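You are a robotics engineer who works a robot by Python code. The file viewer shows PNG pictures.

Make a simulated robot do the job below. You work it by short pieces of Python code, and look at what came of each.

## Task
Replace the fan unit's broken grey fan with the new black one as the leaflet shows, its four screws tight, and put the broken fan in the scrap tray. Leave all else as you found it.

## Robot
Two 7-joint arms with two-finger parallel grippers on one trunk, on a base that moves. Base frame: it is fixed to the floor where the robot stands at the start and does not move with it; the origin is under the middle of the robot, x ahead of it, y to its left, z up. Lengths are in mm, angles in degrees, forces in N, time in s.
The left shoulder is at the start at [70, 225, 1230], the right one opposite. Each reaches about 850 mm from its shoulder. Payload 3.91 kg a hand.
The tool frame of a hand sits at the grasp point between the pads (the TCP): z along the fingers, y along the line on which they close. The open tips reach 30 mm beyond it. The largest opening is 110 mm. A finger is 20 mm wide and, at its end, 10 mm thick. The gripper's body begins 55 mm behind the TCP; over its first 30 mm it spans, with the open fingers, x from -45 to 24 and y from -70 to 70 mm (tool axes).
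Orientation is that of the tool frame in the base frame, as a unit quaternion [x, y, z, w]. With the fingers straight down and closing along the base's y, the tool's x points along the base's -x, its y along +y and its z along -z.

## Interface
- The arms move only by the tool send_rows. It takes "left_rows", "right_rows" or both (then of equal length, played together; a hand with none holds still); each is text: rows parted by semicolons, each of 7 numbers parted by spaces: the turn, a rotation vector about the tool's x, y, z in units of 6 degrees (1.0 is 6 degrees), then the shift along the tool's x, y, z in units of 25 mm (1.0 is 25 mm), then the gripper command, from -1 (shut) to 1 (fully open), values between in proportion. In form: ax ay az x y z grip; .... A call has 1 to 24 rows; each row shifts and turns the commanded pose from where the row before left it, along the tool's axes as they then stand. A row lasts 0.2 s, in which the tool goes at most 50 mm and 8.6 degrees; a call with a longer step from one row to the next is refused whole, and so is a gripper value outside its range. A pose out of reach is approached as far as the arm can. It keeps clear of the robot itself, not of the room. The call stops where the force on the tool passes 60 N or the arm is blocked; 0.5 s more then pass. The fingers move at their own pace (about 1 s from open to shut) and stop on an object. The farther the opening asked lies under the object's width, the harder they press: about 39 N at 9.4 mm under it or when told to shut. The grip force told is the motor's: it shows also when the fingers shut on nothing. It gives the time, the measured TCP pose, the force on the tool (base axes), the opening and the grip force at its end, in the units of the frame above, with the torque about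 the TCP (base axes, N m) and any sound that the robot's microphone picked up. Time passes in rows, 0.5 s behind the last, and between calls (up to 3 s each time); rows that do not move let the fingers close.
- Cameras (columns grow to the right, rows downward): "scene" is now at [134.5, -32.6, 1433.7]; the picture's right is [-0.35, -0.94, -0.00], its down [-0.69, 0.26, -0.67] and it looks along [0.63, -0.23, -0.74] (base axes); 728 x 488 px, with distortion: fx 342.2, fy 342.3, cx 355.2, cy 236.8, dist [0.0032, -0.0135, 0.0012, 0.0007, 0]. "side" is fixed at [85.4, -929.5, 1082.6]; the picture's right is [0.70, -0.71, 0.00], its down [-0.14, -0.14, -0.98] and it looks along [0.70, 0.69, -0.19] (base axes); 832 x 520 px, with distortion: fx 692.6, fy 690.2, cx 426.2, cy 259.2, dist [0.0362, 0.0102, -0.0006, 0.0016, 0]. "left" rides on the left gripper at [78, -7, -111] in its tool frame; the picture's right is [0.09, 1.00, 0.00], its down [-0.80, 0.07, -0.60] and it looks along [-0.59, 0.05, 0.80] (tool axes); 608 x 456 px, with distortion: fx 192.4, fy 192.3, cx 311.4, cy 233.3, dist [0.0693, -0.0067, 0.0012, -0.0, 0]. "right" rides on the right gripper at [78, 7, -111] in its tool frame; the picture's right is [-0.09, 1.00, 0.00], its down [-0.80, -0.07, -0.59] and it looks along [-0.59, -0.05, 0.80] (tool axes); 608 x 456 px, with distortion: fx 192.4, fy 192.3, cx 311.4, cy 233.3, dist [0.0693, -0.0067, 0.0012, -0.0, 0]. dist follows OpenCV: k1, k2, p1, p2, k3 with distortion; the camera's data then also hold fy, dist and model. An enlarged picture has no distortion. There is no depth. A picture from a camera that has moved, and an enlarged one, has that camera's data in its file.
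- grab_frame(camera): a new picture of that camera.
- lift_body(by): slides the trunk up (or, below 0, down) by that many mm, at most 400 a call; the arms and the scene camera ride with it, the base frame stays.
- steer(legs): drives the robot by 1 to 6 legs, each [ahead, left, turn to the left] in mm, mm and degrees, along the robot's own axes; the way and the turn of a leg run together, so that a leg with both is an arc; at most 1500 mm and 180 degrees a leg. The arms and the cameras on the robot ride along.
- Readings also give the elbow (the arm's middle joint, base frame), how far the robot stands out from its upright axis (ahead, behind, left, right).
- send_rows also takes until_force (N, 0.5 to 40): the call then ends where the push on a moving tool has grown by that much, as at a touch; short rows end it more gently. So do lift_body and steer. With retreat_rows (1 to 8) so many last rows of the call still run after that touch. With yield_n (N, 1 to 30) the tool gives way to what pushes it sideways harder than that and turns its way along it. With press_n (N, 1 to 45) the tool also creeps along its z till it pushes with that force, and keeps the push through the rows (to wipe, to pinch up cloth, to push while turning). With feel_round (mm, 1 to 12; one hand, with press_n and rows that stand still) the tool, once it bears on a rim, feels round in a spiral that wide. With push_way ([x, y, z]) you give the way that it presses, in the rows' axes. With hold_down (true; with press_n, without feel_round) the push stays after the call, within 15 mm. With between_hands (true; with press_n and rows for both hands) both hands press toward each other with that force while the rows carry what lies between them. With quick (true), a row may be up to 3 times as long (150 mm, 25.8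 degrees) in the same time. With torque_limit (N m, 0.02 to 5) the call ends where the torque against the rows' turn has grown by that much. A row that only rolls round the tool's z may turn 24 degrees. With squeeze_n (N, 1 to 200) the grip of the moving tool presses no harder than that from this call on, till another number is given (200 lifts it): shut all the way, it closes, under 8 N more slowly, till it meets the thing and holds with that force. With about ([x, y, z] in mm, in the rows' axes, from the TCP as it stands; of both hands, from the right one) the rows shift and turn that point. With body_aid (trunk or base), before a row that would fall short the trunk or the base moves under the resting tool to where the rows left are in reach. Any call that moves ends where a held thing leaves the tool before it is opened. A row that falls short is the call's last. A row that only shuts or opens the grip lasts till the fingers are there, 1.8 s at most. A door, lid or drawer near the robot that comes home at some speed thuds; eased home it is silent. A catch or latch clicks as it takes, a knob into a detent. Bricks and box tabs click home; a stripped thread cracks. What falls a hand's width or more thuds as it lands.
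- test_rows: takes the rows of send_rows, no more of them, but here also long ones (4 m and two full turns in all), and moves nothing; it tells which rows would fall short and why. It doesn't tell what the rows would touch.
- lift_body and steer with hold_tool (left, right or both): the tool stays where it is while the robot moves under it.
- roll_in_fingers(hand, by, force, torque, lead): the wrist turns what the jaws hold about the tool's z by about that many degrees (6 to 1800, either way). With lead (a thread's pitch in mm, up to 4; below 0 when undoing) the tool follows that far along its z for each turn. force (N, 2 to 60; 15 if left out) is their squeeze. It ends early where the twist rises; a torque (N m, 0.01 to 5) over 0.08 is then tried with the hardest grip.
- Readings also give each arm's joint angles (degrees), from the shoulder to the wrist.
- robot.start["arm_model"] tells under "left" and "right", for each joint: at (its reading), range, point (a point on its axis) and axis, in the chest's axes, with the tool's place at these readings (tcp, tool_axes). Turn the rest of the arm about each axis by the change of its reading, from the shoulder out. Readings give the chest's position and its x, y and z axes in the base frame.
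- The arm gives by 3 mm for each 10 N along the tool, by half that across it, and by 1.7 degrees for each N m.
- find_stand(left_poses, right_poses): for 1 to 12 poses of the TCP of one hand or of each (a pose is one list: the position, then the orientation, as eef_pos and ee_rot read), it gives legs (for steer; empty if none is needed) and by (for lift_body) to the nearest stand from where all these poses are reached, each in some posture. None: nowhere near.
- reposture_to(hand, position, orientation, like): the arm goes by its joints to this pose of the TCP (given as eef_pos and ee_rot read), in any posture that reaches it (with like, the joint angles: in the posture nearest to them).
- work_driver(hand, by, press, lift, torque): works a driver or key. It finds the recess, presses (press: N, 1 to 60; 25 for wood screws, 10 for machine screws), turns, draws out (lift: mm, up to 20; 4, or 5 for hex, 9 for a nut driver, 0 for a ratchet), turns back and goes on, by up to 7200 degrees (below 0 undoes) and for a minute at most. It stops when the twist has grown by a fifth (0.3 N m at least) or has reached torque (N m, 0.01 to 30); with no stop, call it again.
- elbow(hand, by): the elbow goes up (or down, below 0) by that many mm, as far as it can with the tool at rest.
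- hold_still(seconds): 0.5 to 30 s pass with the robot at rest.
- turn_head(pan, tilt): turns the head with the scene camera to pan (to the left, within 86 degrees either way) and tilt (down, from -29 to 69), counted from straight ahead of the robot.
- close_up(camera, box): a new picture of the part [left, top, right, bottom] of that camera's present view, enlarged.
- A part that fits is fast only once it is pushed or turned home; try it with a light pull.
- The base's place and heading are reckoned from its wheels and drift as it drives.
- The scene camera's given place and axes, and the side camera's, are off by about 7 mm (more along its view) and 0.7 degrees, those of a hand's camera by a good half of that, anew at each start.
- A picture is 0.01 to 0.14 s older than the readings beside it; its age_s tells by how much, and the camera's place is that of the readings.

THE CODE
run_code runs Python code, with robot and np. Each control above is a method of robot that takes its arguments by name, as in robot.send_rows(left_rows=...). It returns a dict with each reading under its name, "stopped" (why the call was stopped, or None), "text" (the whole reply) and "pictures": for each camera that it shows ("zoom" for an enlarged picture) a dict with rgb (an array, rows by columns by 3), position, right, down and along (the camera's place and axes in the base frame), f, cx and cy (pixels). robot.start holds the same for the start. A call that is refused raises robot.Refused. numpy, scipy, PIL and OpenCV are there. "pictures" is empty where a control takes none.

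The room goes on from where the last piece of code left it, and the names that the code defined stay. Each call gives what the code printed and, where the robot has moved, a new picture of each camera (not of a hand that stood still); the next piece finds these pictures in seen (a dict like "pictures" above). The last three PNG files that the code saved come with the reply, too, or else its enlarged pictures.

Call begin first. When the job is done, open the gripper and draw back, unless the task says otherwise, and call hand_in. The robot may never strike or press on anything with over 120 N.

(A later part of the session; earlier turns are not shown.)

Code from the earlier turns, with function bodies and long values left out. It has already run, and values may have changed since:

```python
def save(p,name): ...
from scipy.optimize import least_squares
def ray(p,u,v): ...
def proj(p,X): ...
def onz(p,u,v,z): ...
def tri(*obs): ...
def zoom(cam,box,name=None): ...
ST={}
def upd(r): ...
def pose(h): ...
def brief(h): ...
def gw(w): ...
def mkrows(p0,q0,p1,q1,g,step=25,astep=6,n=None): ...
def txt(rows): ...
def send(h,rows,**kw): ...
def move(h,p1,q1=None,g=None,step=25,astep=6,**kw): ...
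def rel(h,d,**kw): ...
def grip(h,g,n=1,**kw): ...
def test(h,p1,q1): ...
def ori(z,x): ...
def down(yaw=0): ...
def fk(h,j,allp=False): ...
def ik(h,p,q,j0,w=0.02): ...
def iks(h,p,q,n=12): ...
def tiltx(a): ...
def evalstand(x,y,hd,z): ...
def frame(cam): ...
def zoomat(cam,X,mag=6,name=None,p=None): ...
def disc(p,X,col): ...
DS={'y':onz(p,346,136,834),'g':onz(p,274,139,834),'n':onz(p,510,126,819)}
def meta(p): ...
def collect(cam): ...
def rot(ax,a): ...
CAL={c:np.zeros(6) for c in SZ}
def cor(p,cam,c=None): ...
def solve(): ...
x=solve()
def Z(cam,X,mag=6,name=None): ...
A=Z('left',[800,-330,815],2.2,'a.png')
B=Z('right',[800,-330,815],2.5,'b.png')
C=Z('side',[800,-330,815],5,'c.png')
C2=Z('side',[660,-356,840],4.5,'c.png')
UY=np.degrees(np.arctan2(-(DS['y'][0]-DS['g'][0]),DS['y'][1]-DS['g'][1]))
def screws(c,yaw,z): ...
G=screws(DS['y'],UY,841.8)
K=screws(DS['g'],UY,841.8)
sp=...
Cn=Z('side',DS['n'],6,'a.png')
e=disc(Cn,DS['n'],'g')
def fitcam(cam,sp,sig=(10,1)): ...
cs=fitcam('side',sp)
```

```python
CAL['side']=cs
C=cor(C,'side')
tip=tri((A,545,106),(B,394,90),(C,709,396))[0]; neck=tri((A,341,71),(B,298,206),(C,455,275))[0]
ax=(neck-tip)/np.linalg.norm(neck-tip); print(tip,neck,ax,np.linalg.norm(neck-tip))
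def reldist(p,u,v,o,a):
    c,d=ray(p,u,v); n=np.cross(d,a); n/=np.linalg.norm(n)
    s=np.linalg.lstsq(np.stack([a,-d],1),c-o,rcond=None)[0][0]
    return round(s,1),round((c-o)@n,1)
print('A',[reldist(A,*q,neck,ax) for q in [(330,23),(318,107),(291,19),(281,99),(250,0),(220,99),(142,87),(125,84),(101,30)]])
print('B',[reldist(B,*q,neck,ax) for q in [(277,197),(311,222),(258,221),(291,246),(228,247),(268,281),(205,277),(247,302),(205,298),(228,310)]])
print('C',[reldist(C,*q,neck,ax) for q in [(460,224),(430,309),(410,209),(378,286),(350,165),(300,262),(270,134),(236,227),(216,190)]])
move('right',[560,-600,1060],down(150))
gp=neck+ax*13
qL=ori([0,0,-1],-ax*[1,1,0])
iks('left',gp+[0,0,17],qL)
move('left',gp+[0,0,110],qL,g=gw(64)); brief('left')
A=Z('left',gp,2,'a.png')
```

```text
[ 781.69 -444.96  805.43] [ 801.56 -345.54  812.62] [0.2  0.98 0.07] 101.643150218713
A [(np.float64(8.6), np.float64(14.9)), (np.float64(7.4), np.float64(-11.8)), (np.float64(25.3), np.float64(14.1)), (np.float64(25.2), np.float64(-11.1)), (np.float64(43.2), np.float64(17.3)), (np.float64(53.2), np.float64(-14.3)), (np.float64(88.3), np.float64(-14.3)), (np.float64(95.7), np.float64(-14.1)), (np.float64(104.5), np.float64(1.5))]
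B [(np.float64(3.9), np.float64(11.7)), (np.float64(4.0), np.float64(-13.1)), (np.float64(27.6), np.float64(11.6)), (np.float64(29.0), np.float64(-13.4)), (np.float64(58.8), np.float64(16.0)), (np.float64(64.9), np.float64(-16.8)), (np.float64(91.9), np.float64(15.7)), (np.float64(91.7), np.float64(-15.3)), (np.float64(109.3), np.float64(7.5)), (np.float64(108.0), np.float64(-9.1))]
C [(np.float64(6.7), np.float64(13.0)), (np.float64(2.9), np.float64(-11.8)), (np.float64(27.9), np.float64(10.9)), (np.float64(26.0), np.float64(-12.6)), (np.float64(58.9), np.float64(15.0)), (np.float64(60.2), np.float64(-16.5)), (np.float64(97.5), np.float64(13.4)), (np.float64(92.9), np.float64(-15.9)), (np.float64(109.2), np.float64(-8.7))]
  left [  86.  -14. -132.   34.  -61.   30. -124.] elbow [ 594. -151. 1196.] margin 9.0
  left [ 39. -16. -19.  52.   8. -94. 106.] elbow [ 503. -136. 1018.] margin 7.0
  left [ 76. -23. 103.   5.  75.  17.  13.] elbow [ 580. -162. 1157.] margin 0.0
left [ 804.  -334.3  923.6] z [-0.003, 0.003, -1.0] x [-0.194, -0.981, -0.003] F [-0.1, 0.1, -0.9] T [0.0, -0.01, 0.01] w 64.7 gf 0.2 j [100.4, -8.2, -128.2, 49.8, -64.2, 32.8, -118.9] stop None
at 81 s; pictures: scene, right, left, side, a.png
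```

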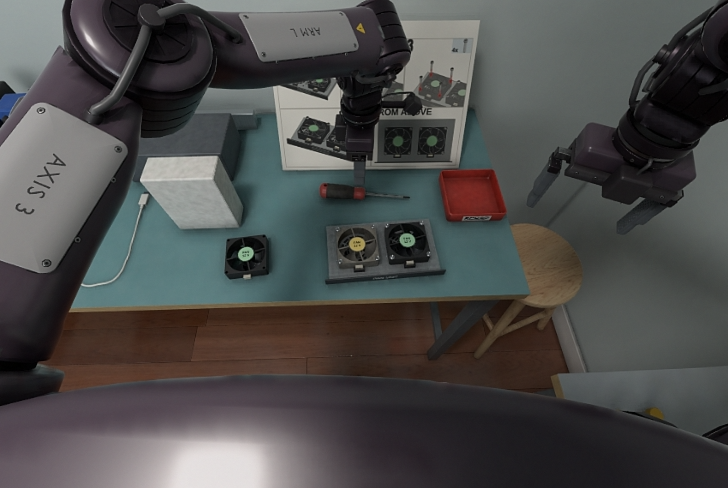

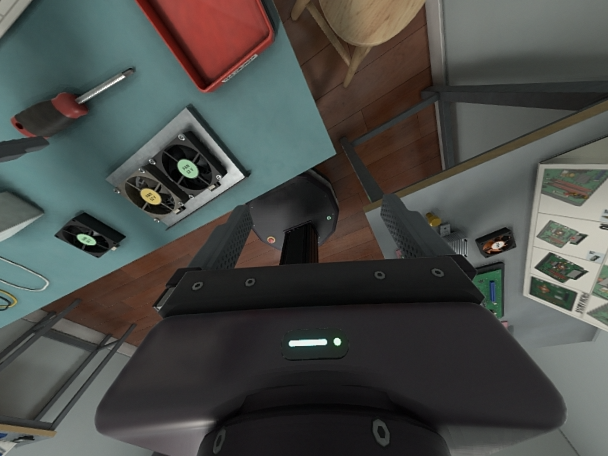

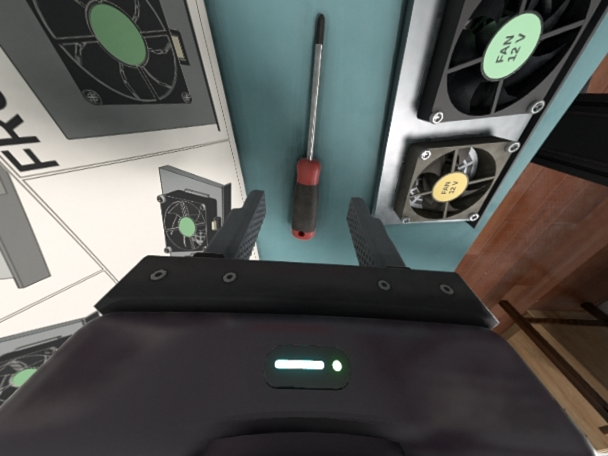

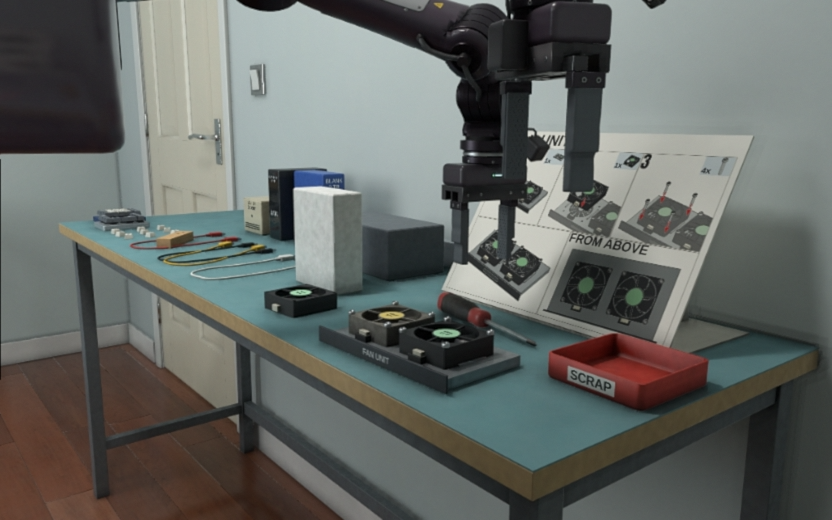

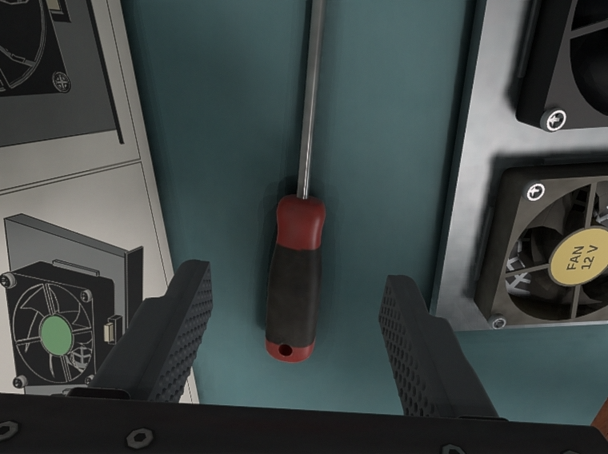

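```python
def fine(h,P,q=None,tol=0.5,n=4,**kw):
    P=np.array(P,float)
    if q is None:q=pose(h)[1]
    for i in range(n):
        p0,q0=pose(h)
        if np.linalg.norm(p0-P)<tol and np.degrees((q0.inv()*q).magnitude())<0.35: break
        r=move(h,P,q,**kw)
        if r['stopped']: return r
def tool2base(h,X): p,q=pose(h); return p+q.apply(X)
def base2tool(h,X): p,q=pose(h); return q.inv().apply(np.array(X)-p)
print(proj(A,[tool2base('left',[sx,sy*32.35,30]) for sx in(10,-10) for sy in(-1,1)]))
move('left',gp+[0,0,45],qL,g=gw(56)); brief('left')
fine('left',gp+[0,0,45],qL)
move('left',[gp[0],gp[1],831.5],qL,until_force=6); brief('left')
A=Z('left',gp,2,'a.png'); C=Z('side',gp,5,'b.png')
```

```text
[[216.47 256.26]
 [392.87 269.94]
 [219.09 304.25]
 [382.24 315.93]]
left [ 806.6 -332.8  858.7] z [0.003, -0.003, -1.0] x [-0.193, -0.981, 0.003] F [0.6, 0.2, 0.0] T [-0.06, 0.02, 0.02] w 56.5 gf 0.1 j [92.1, -9.7, -129.1, 43.6, -61.4, 28.8, -120.9] stop None
left [ 803.6 -334.3  833.4] z [-0.002, -0.001, -1.0] x [-0.196, -0.981, 0.002] F [0.6, 0.3, -0.3] T [0.02, 0.02, -0.02] w 56.5 gf 0.0 j [88.7, -11.6, -131.1, 40.0, -59.6, 29.1, -121.0] stop None
at 86 s; pictures: scene, left, side, a.png, b.png
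```

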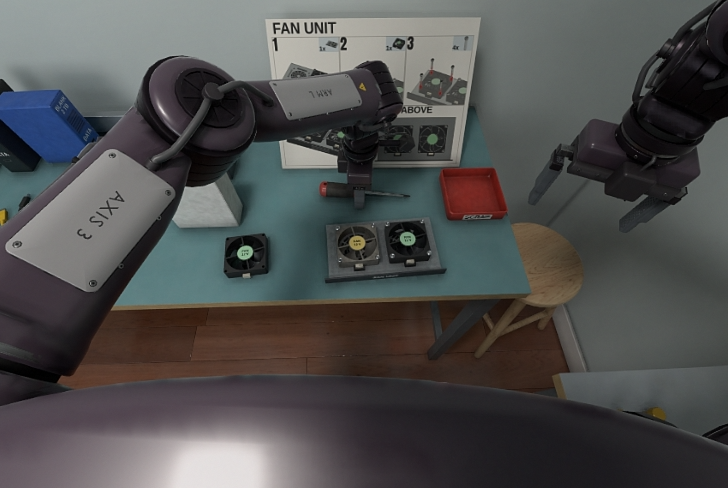

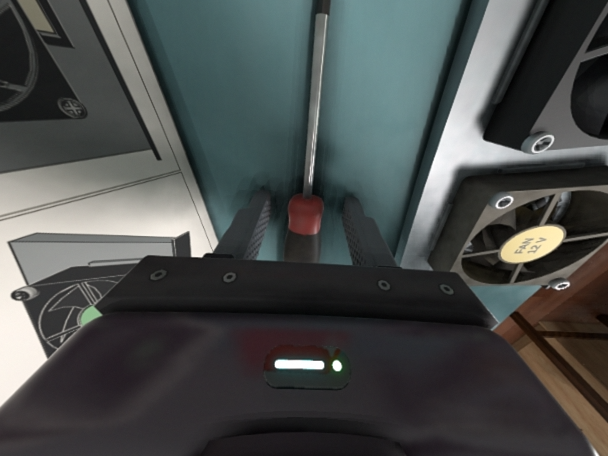

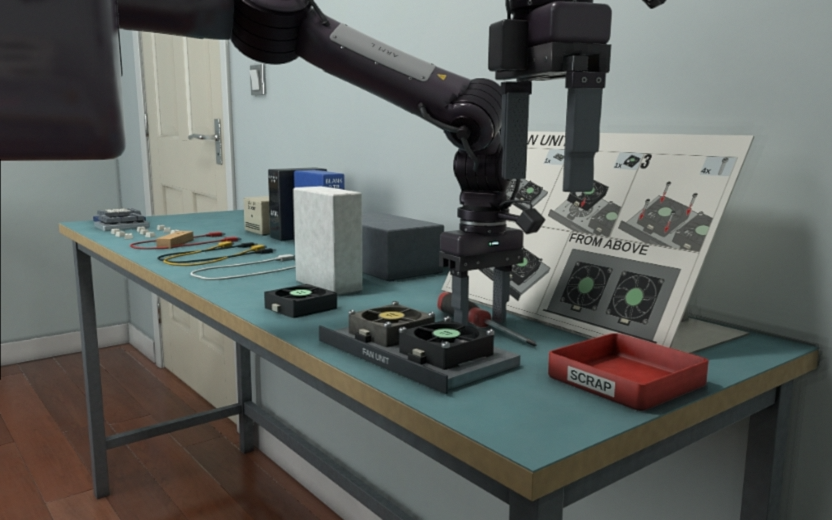

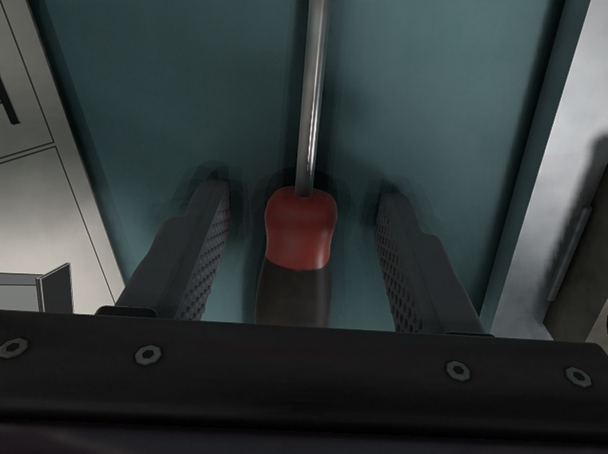

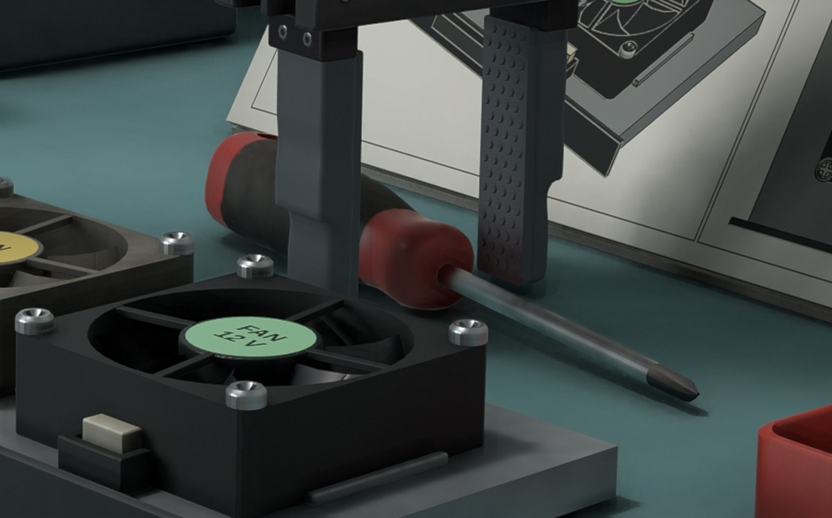

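```python
print(proj(A,[tool2base('left',[sx,sy*28.25,30]) for sx in(10,-10) for sy in(-1,1)]))
rel('left',[0,0,-1.5])
grip('left',-1,squeeze_n=200); brief('left')
PICK=pose('left')
rel('left',[0,0,15],step=5); brief('left')
move('left',[760,-330,980]); brief('left')
A=Z('left',tool2base('left',[40,0,17]),1.6,'a.png'); C=Z('side',tool2base('left',[0,0,17]),4,'b.png')
```

```text
[[229.63 178.18]
 [381.34 189.7 ]
 [231.78 225.13]
 [372.11 234.93]]
left [ 802.6 -334.7  831.9] z [0.004, 0.001, -1.0] x [-0.196, -0.981, -0.002] F [0.5, -0.7, 0.5] T [0.02, -0.02, 0.01] w 26.2 gf 38.9 j [88.8, -11.3, -130.9, 40.8, -59.4, 28.2, -120.6] stop None
left [ 803.6 -332.2  844.3] z [0.004, 0.001, -1.0] x [-0.196, -0.981, -0.002] F [-0.6, -0.7, -0.7] T [-0.01, -0.01, -0.02] w 26.2 gf 38.9 j [90.7, -10.3, -129.8, 43.0, -60.4, 28.1, -120.3] stop None
left [ 761.4 -331.1  979.4] z [0.003, 0.003, -1.0] x [-0.196, -0.981, -0.003] F [-0.7, 0.6, -0.1] T [0.02, 0.02, -0.01] w 26.2 gf 39.0 j [107.7, 0.2, -116.4, 67.5, -71.9, 25.9, -113.8] stop None
at 90 s; pictures: scene, left, side, a.png, b.png
```

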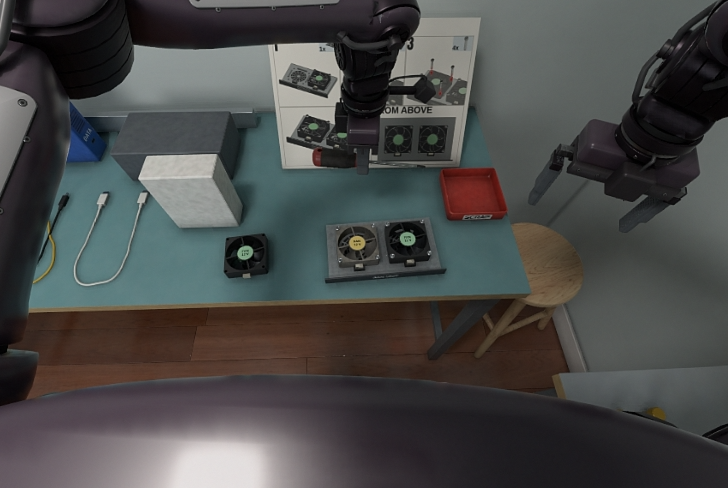

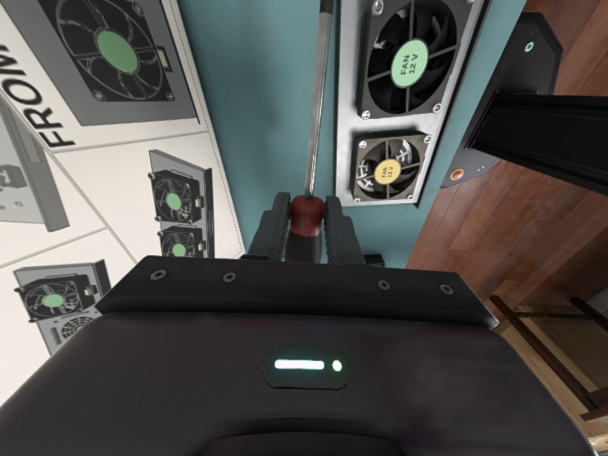

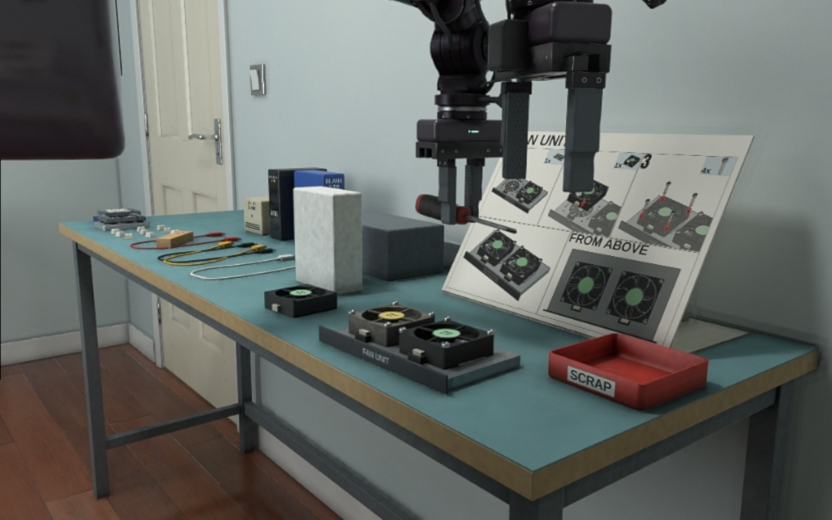

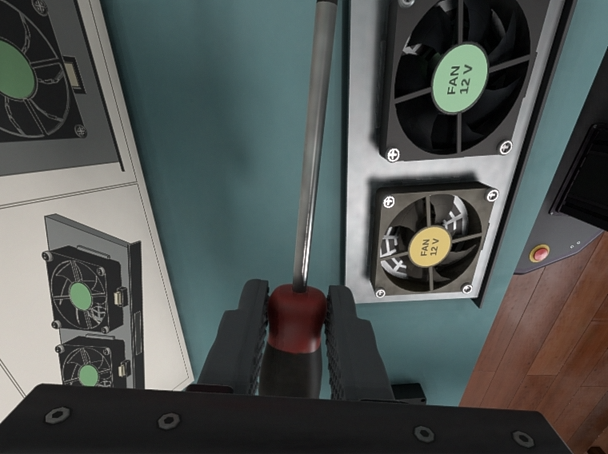

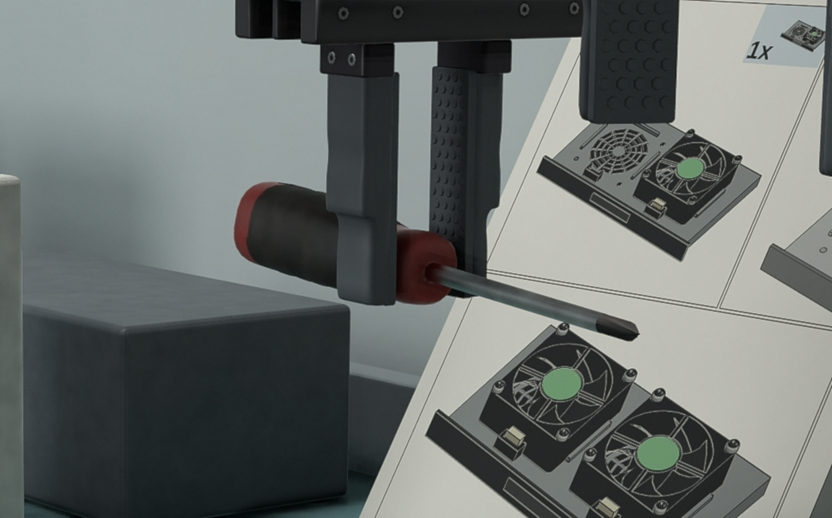

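```python
def frame(cam):
    r=robot.grab_frame(camera=cam)
    if 'left_eef_pos' in r: upd(r)
    return r['pictures'][cam]
r=robot.grab_frame(camera='left'); print(r.keys())
for zz in ([0.5,-0.87,0],[0.8,-0.6,0],[0.2,-1,0]):
    print(zz); iks('left',[680,-330,1010],ori(zz,[0,0,-1]))
iks('right',[680,-340,1080],down(120))
```

```text
dict_keys(['stopped', 'text', 'taken', 'pictures'])
[0.5, -0.87, 0]
  left [ 14.  42. -51. 120.   3.  -7.  37.] elbow [ 428.  159. 1003.] margin 24.0
[0.8, -0.6, 0]
  left [  9.  29. -61. 121.  35. -20.  12.] elbow [400. 105. 960.] margin 23.0
  left [ 110.   -7. -141.  118.  -66.  -95. -149.] elbow [ 597. -116. 1310.] margin 6.0
[0.2, -1, 0]
  left [ 16.  39. -38. 112. -24.  11.  40.] elbow [438. 147. 999.] margin 32.0
  right [ 132.   11. -122.   96.  -64.   38.   42.] elbow [ 467. -539. 1415.] margin 20.0
at 90 s; pictures: none, as the robot has not moved
```

```python
def settle(t=0.5): return upd(robot.hold_still(seconds=t))
move('left',[680,-320,1030],down(170)); brief('left')
qH=ori([0.35,-0.94,0],[0,0,-1])
qm=down(250)*rot('y',-35)
print(qm.as_matrix())
test('left',[680,-320,1030],qm)
move('left',[680,-320,1030],qm); brief('left')
test('left',[680,-330,1020],qH)
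```

```text
left [ 677.5 -319.3 1031.3] z [0.0, -0.0, -1.0] x [0.985, -0.171, 0.0] F [-0.2, 0.0, -0.9] T [0.01, -0.03, -0.03] w 26.2 gf 39.3 j [119.2, 7.2, -113.3, 92.0, -69.6, 28.1, -5.7] stop None
[[ 0.28  0.94 -0.2 ]
 [ 0.77 -0.34 -0.54]
 [-0.57  0.   -0.82]]
every row is in reach
left [ 679.8 -320.8 1029.8] z [-0.199, -0.541, -0.817] x [0.273, 0.77, -0.577] F [0.1, -0.2, -1.2] T [0.01, -0.03, -0.01] w 26.2 gf 38.9 j [94.6, 34.8, -91.3, 99.9, -59.7, 22.5, 62.8] stop None
every row is in reach
at 97 s; pictures: scene, left, side
```

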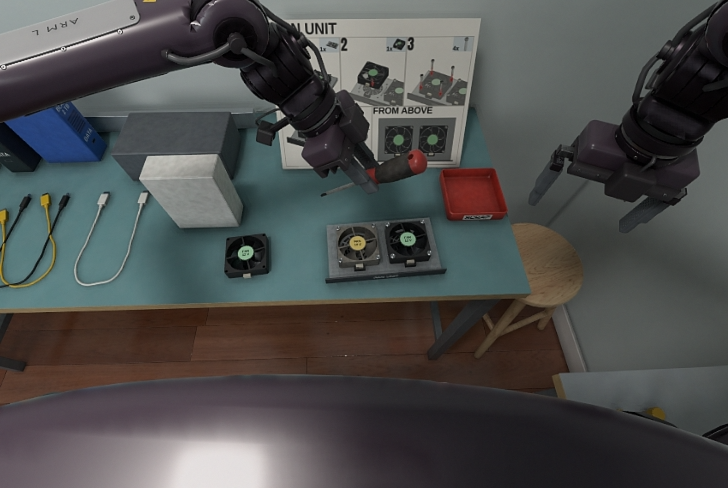

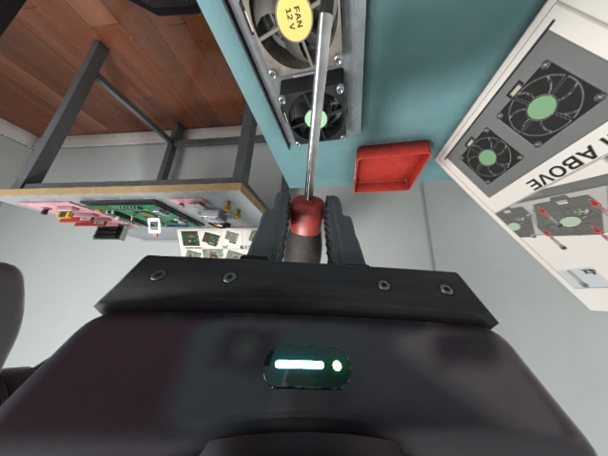

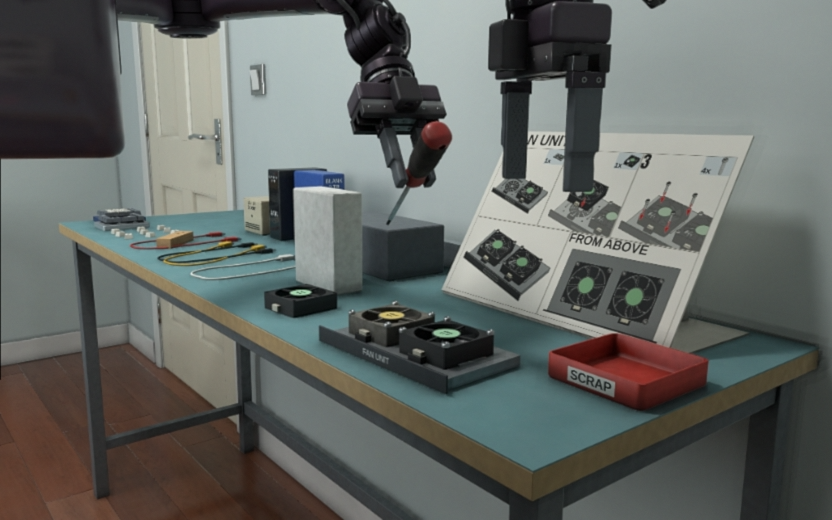

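```python
move('left',[680,-330,1010],qH*rot('y',4)); settle(); brief('left')
move('right',[575,-480,1080],rot('x',25)*rot('y',-20)*down(140)); settle(); brief('right')
M=tool2base('left',[10,0,18])
B=Z('right',M,1.7,'a.png'); C=Z('side',M,3,'b.png')
```

```text
left [ 681.1 -330.8 1010.6] z [0.347, -0.935, -0.068] x [-0.025, 0.064, -0.998] F [-0.6, -0.1, -1.4] T [0.0, 0.01, 0.01] w 26.2 gf 39.2 j [50.8, 53.9, -87.1, 118.4, 13.0, -1.7, 56.5] stop None
right [ 574.4 -482.2 1079.4] z [0.337, 0.395, -0.854] x [0.723, -0.69, -0.034] F [0.2, 0.2, 0.2] T [0.02, 0.01, -0.04] w 110.0 gf 0.0 j [140.5, 79.7, -124.5, 136.4, -62.1, 17.2, 7.3] stop None
at 104 s; pictures: scene, right, left, side, a.png, b.png
```

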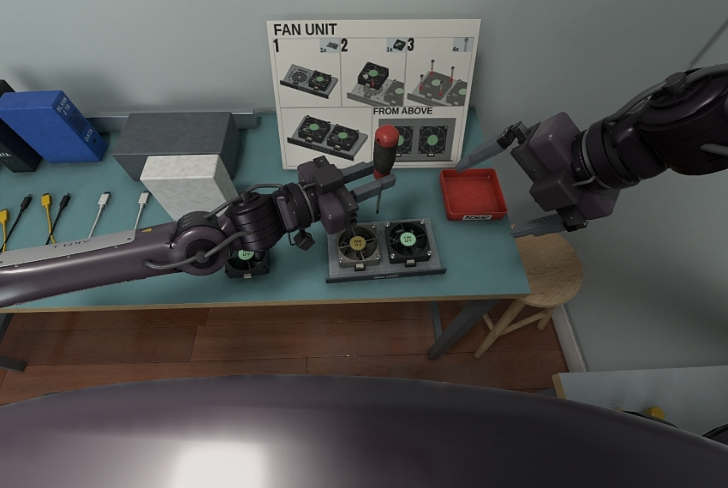

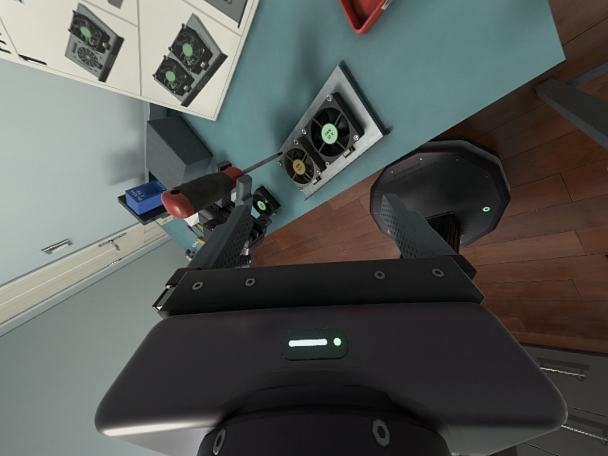

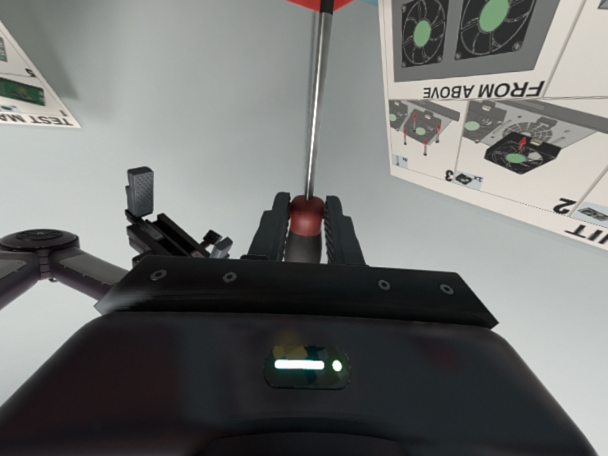

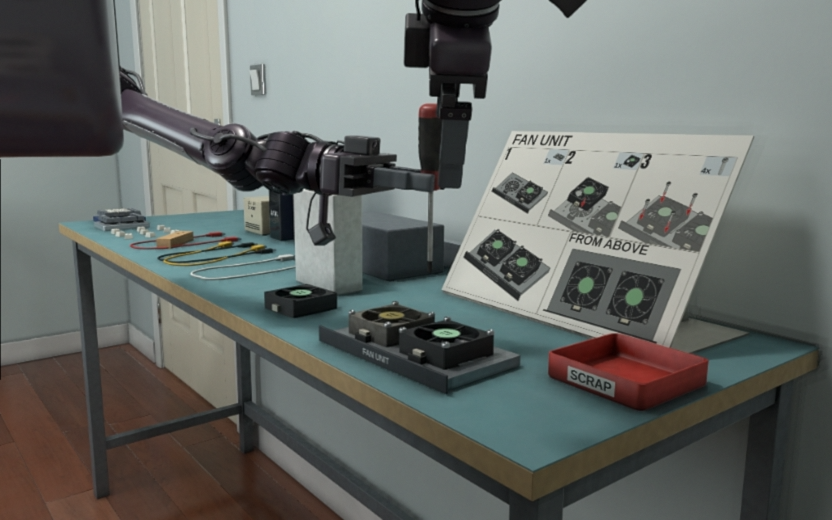

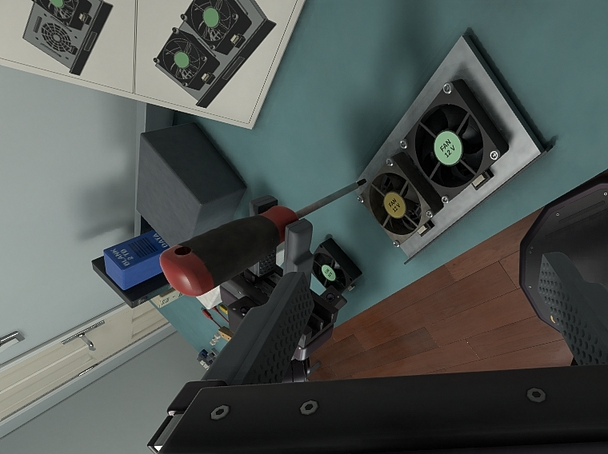

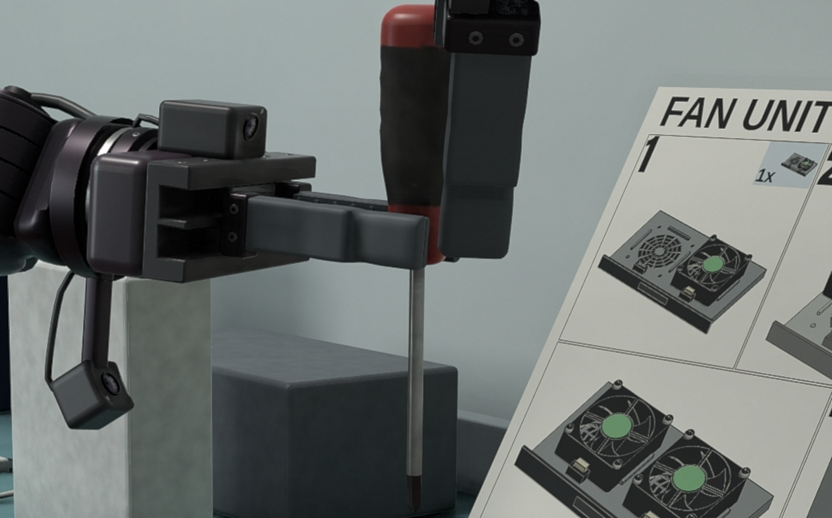

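```python
qH=ori([0.70,-0.715,0],[0,0,-1])*rot('y',4)
fine('left',[670,-330,1010],qH); settle(); brief('left')
nk=tool2base('left',[11,0,19.3]); tp=tool2base('left',[112.4,0,26.5]); print(nk,tp)
qR=down(134.4)
move('right',[600,-440,1180],qR,g=gw(60))
fine('right',nk+[0,0,150],qR); settle(); brief('right')
C=Z('side',nk+[0,0,85],6,'a.png'); C2=Z('side',tp+[0,0,50],6,'b.png'); B=Z('right',nk+[0,0,30],3,'c.png')
print(proj(C,[nk+[0,0,105],nk+[0,0,60],pose('right')[0]+[0,0,-30]]),proj(C2,[nk,tp]),proj(B,[nk+[0,0,105],nk,tp]))
```

```text
left [ 669.2 -329.  1010. ] z [0.698, -0.713, -0.065] x [-0.047, 0.044, -0.998] F [-0.9, -0.3, -0.4] T [-0.01, -0.05, 0.02] w 26.2 gf 38.5 j [40.1, 44.4, -89.9, 124.6, 41.1, -27.6, 35.0] stop None
[ 682.15 -342.28  997.77] [ 682.38 -342.91  896.12]
right [ 683.1 -341.8 1147.5] z [0.008, 0.008, -1.0] x [0.697, -0.717, -0.0] F [0.1, 0.5, 0.4] T [0.02, -0.02, -0.01] w 59.6 gf 0.0 j [138.6, 10.8, -120.0, 92.0, -69.1, 46.5, 23.0] stop None
[[417.7  154.51]
 [414.02 387.34]
 [420.6   77.6 ]] [[417.26   5.74]
 [412.43 498.86]] [[306.41 309.17]
 [303.79 198.82]
 [302.86 142.36]]
at 114 s; pictures: scene, right, left, side, a.png, b.png, c.png
```

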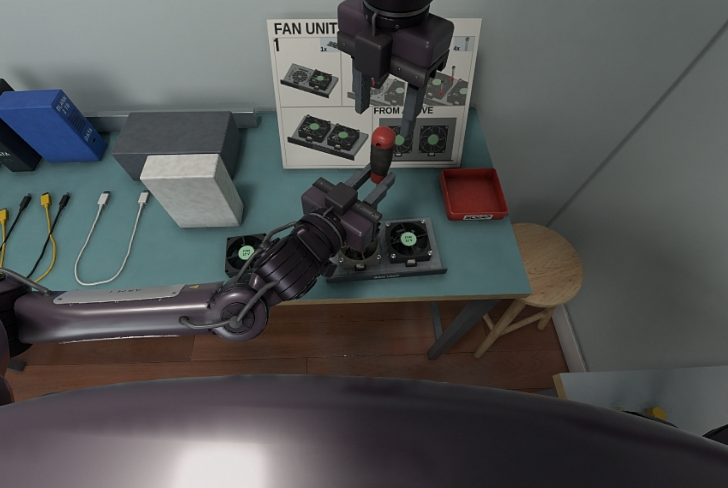

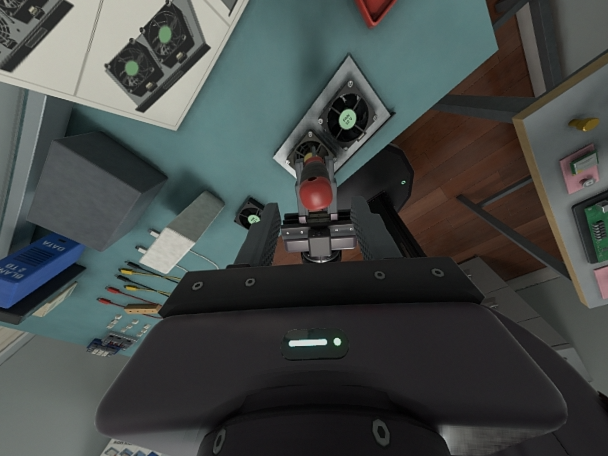

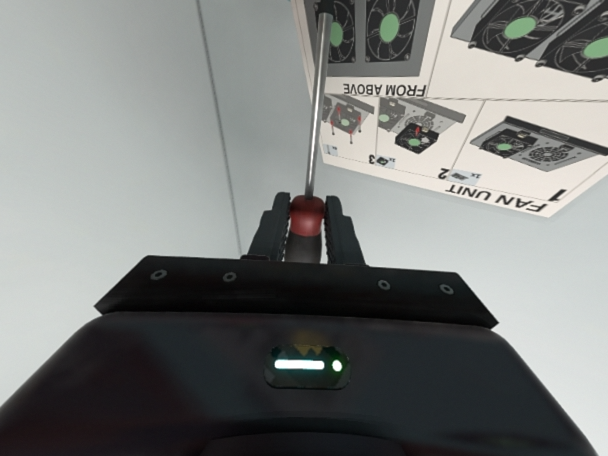

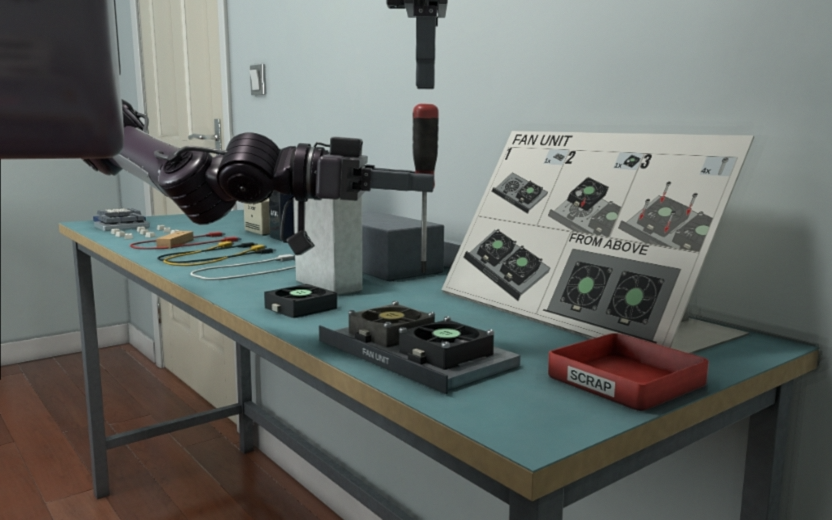

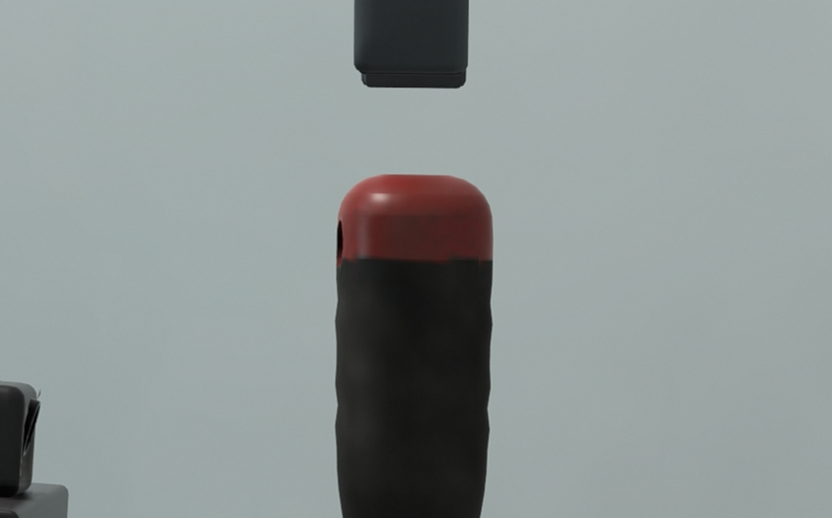

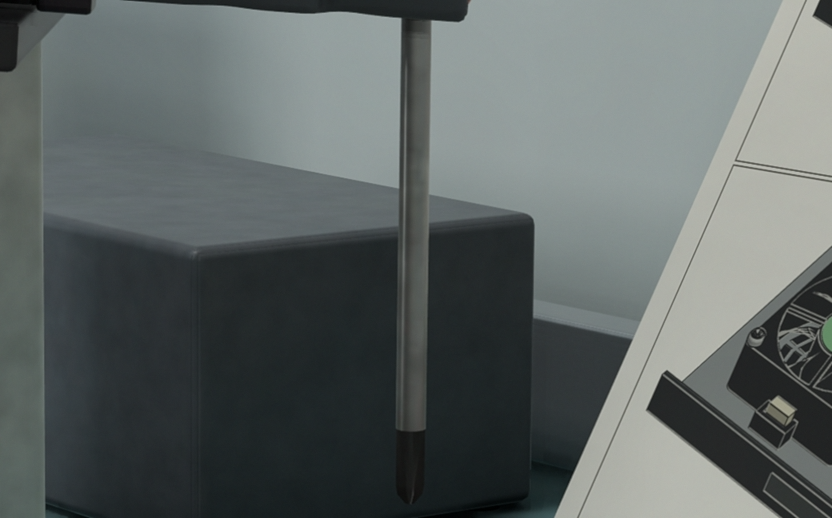

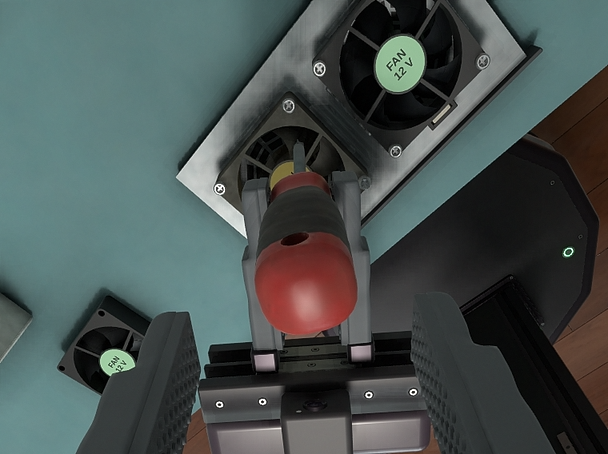

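```python
tgt=nk+[0,0,72]
move('right',tgt+[0,0,20],qR,until_force=5); 
fine('right',tgt,qR,until_force=5); settle(); brief('right')
C=Z('side',nk+[0,0,90],5,'a.png'); B=Z('right',nk+[0,0,10],3,'c.png')
print(proj(C,[tool2base('right',[0,0,z]) for z in(-50,0,30)]),proj(B,[tool2base('right',[0,0,z]) for z in(0,72,173)]))
```

```text
right [ 682.4 -342.5 1070.6] z [0.005, 0.002, -1.0] x [0.696, -0.718, 0.002] F [-0.3, 0.2, 0.4] T [-0.01, 0.0, -0.01] w 59.6 gf 0.1 j [130.9, 11.9, -121.8, 96.9, -62.9, 36.6, 28.4] stop None
[[419.17 114.94]
 [416.18 332.07]
 [414.41 459.93]] [[306.72 334.78]
 [302.78 210.85]
 [300.   123.37]]
at 120 s; pictures: scene, right, side, a.png, c.png
```

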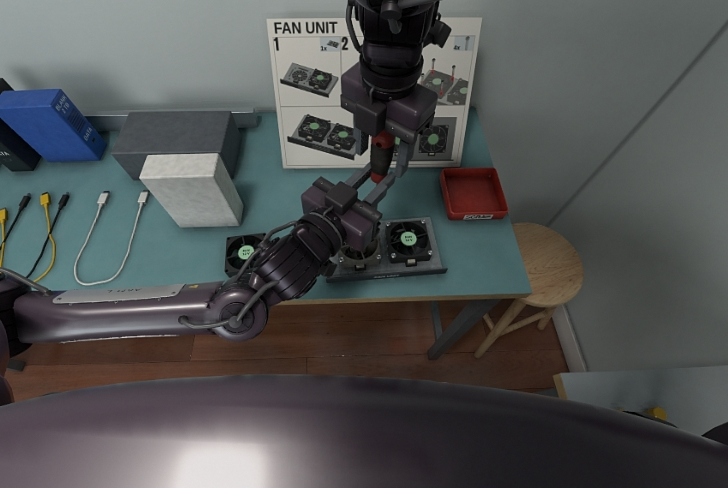

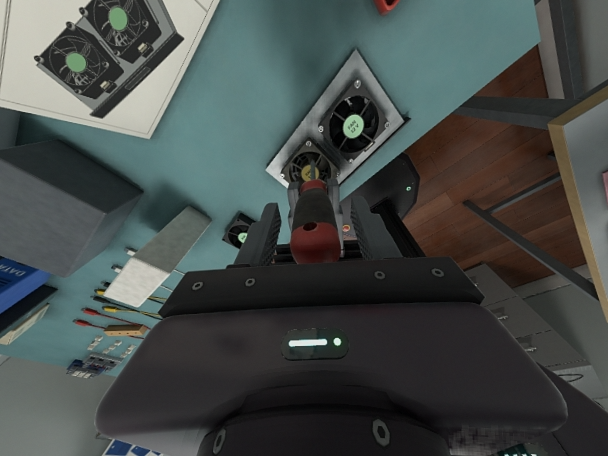

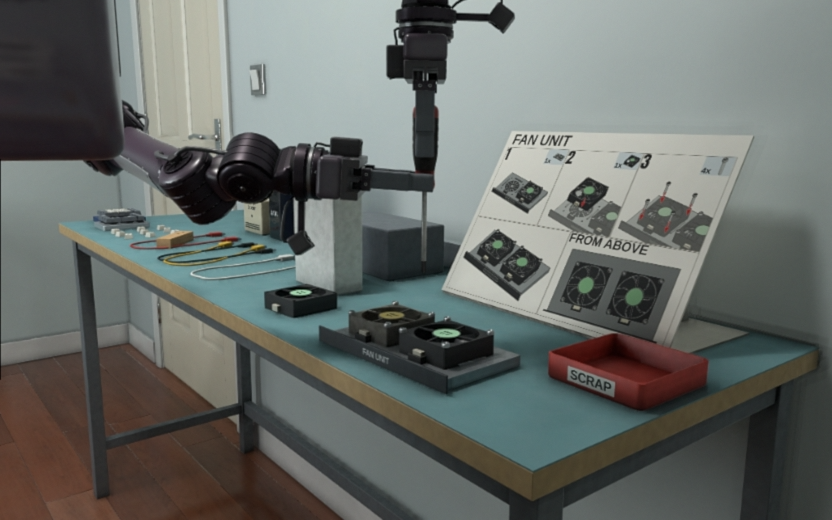

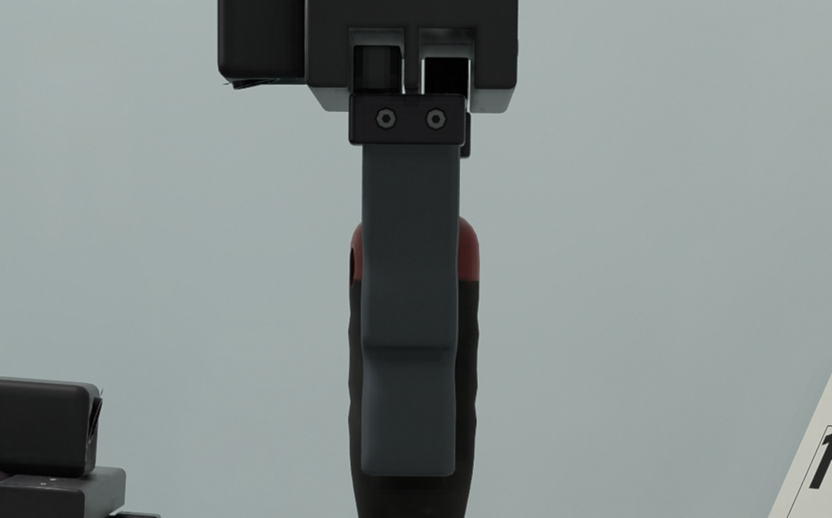

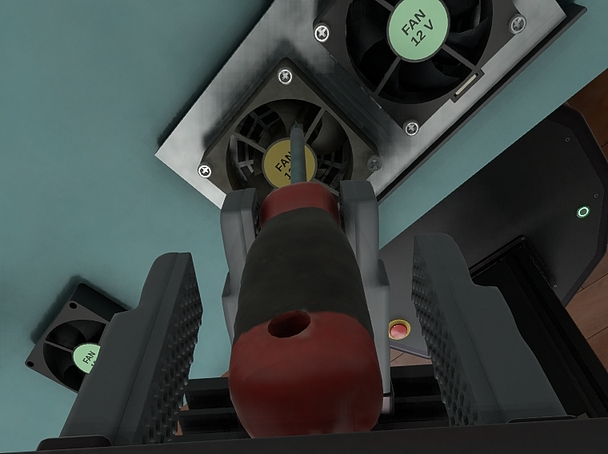

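```python
tgt2=tool2base('right',[0.8,-0.7,0])
for a in (10,0,-14,-28):
    move('right',tgt2,qR*rot('z',a),g=gw(48))
    grip('right',-1,squeeze_n=6); settle()
    print(a,ST['right_gripper_width'],ST['right_finger_force'],ST['right_wrist_force'],ST['left_wrist_force'],ST['left_gripper_width'])
    grip('right',gw(48))
```

```text
10 33.9 8.5 [-1.7, -2.0, 0.1] [1.1, 2.0, -0.6] 26.2
0 33.4 5.1 [1.2, 0.2, -0.2] [-1.8, -0.6, -0.3] 26.2
-14 32.7 7.4 [-1.6, 1.2, 0.1] [0.6, 0.4, -0.8] 26.2
-28 34.3 4.3 [-0.7, -0.6, 0.1] [0.8, 0.6, -1.5] 26.2
at 138 s; pictures: scene, right, side
```

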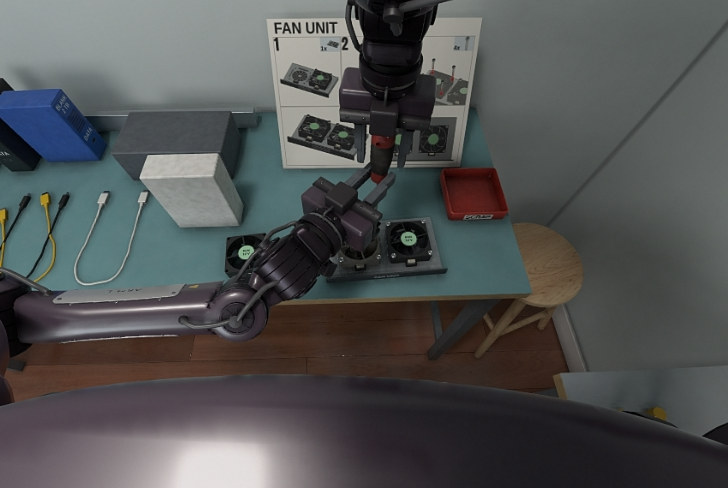

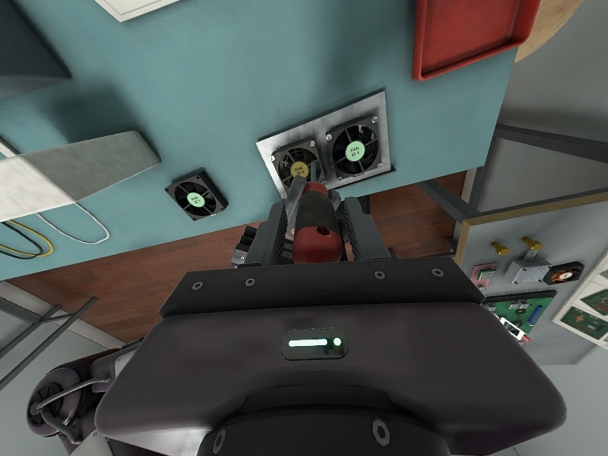

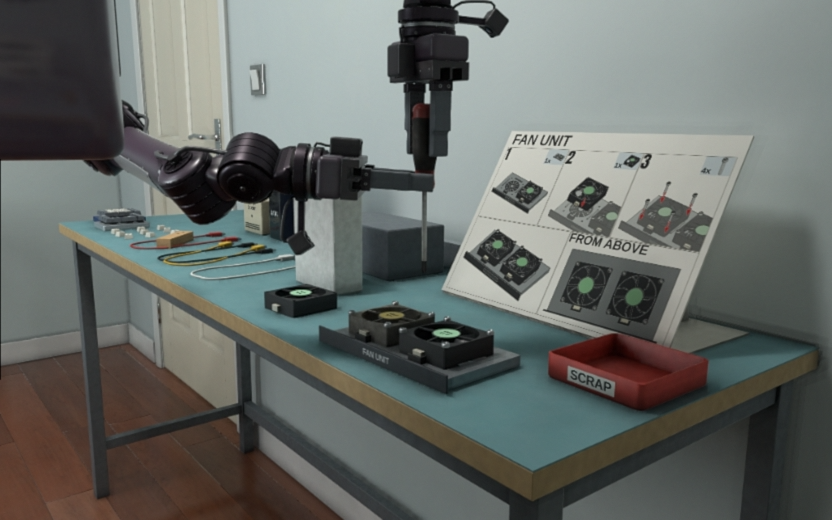

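```python
move('right',tgt2,qR,g=gw(56))
pL,qL_=pose('left'); c=np.array([nk[0],nk[1],pL[2]]); Rz=rot('z',-11)
fine('left',c+Rz.apply(pL-c),Rz*qL_)
move('right',tgt2,qR,g=gw(42))
fine('right',tgt2,qR,tol=0.4); settle(); brief('right');brief('left')
C=Z('side',nk+[0,0,80],5,'a.png');C2=Z('side',nk+[0,0,-40],5,'b.png'); B=Z('right',nk+[0,0,10],3,'c.png')
print(proj(C,[tool2base('right',[0,0,z]) for z in(-50,0,30)]),proj(C2,[tool2base('right',[0,0,z]) for z in(72,173)]),proj(B,[tool2base('right',[0,0,z]) for z in(0,72,173)]))
```

```text
right [ 682.3 -343.3 1071. ] z [0.001, 0.002, -1.0] x [0.7, -0.714, -0.001] F [0.7, -0.4, -0.5] T [0.0, -0.01, 0.02] w 41.4 gf 0.1 j [130.7, 11.9, -121.6, 96.3, -63.6, 37.0, 27.5] stop None
left [ 673.  -326.8 1009.8] z [0.553, -0.831, -0.063] x [-0.037, 0.05, -0.998] F [0.9, 0.3, -0.7] T [0.01, 0.01, -0.03] w 26.2 gf 39.2 j [45.0, 51.0, -88.7, 123.6, 26.6, -17.2, 47.1] stop None
[[422.95  70.58]
 [419.31 287.69]
 [417.16 415.59]] [[422.02  90.41]
 [415.16 499.09]] [[309.9  336.18]
 [305.13 210.55]
 [301.75 121.51]]
at 147 s; pictures: scene, right, left, side, a.png, b.png, c.png
```

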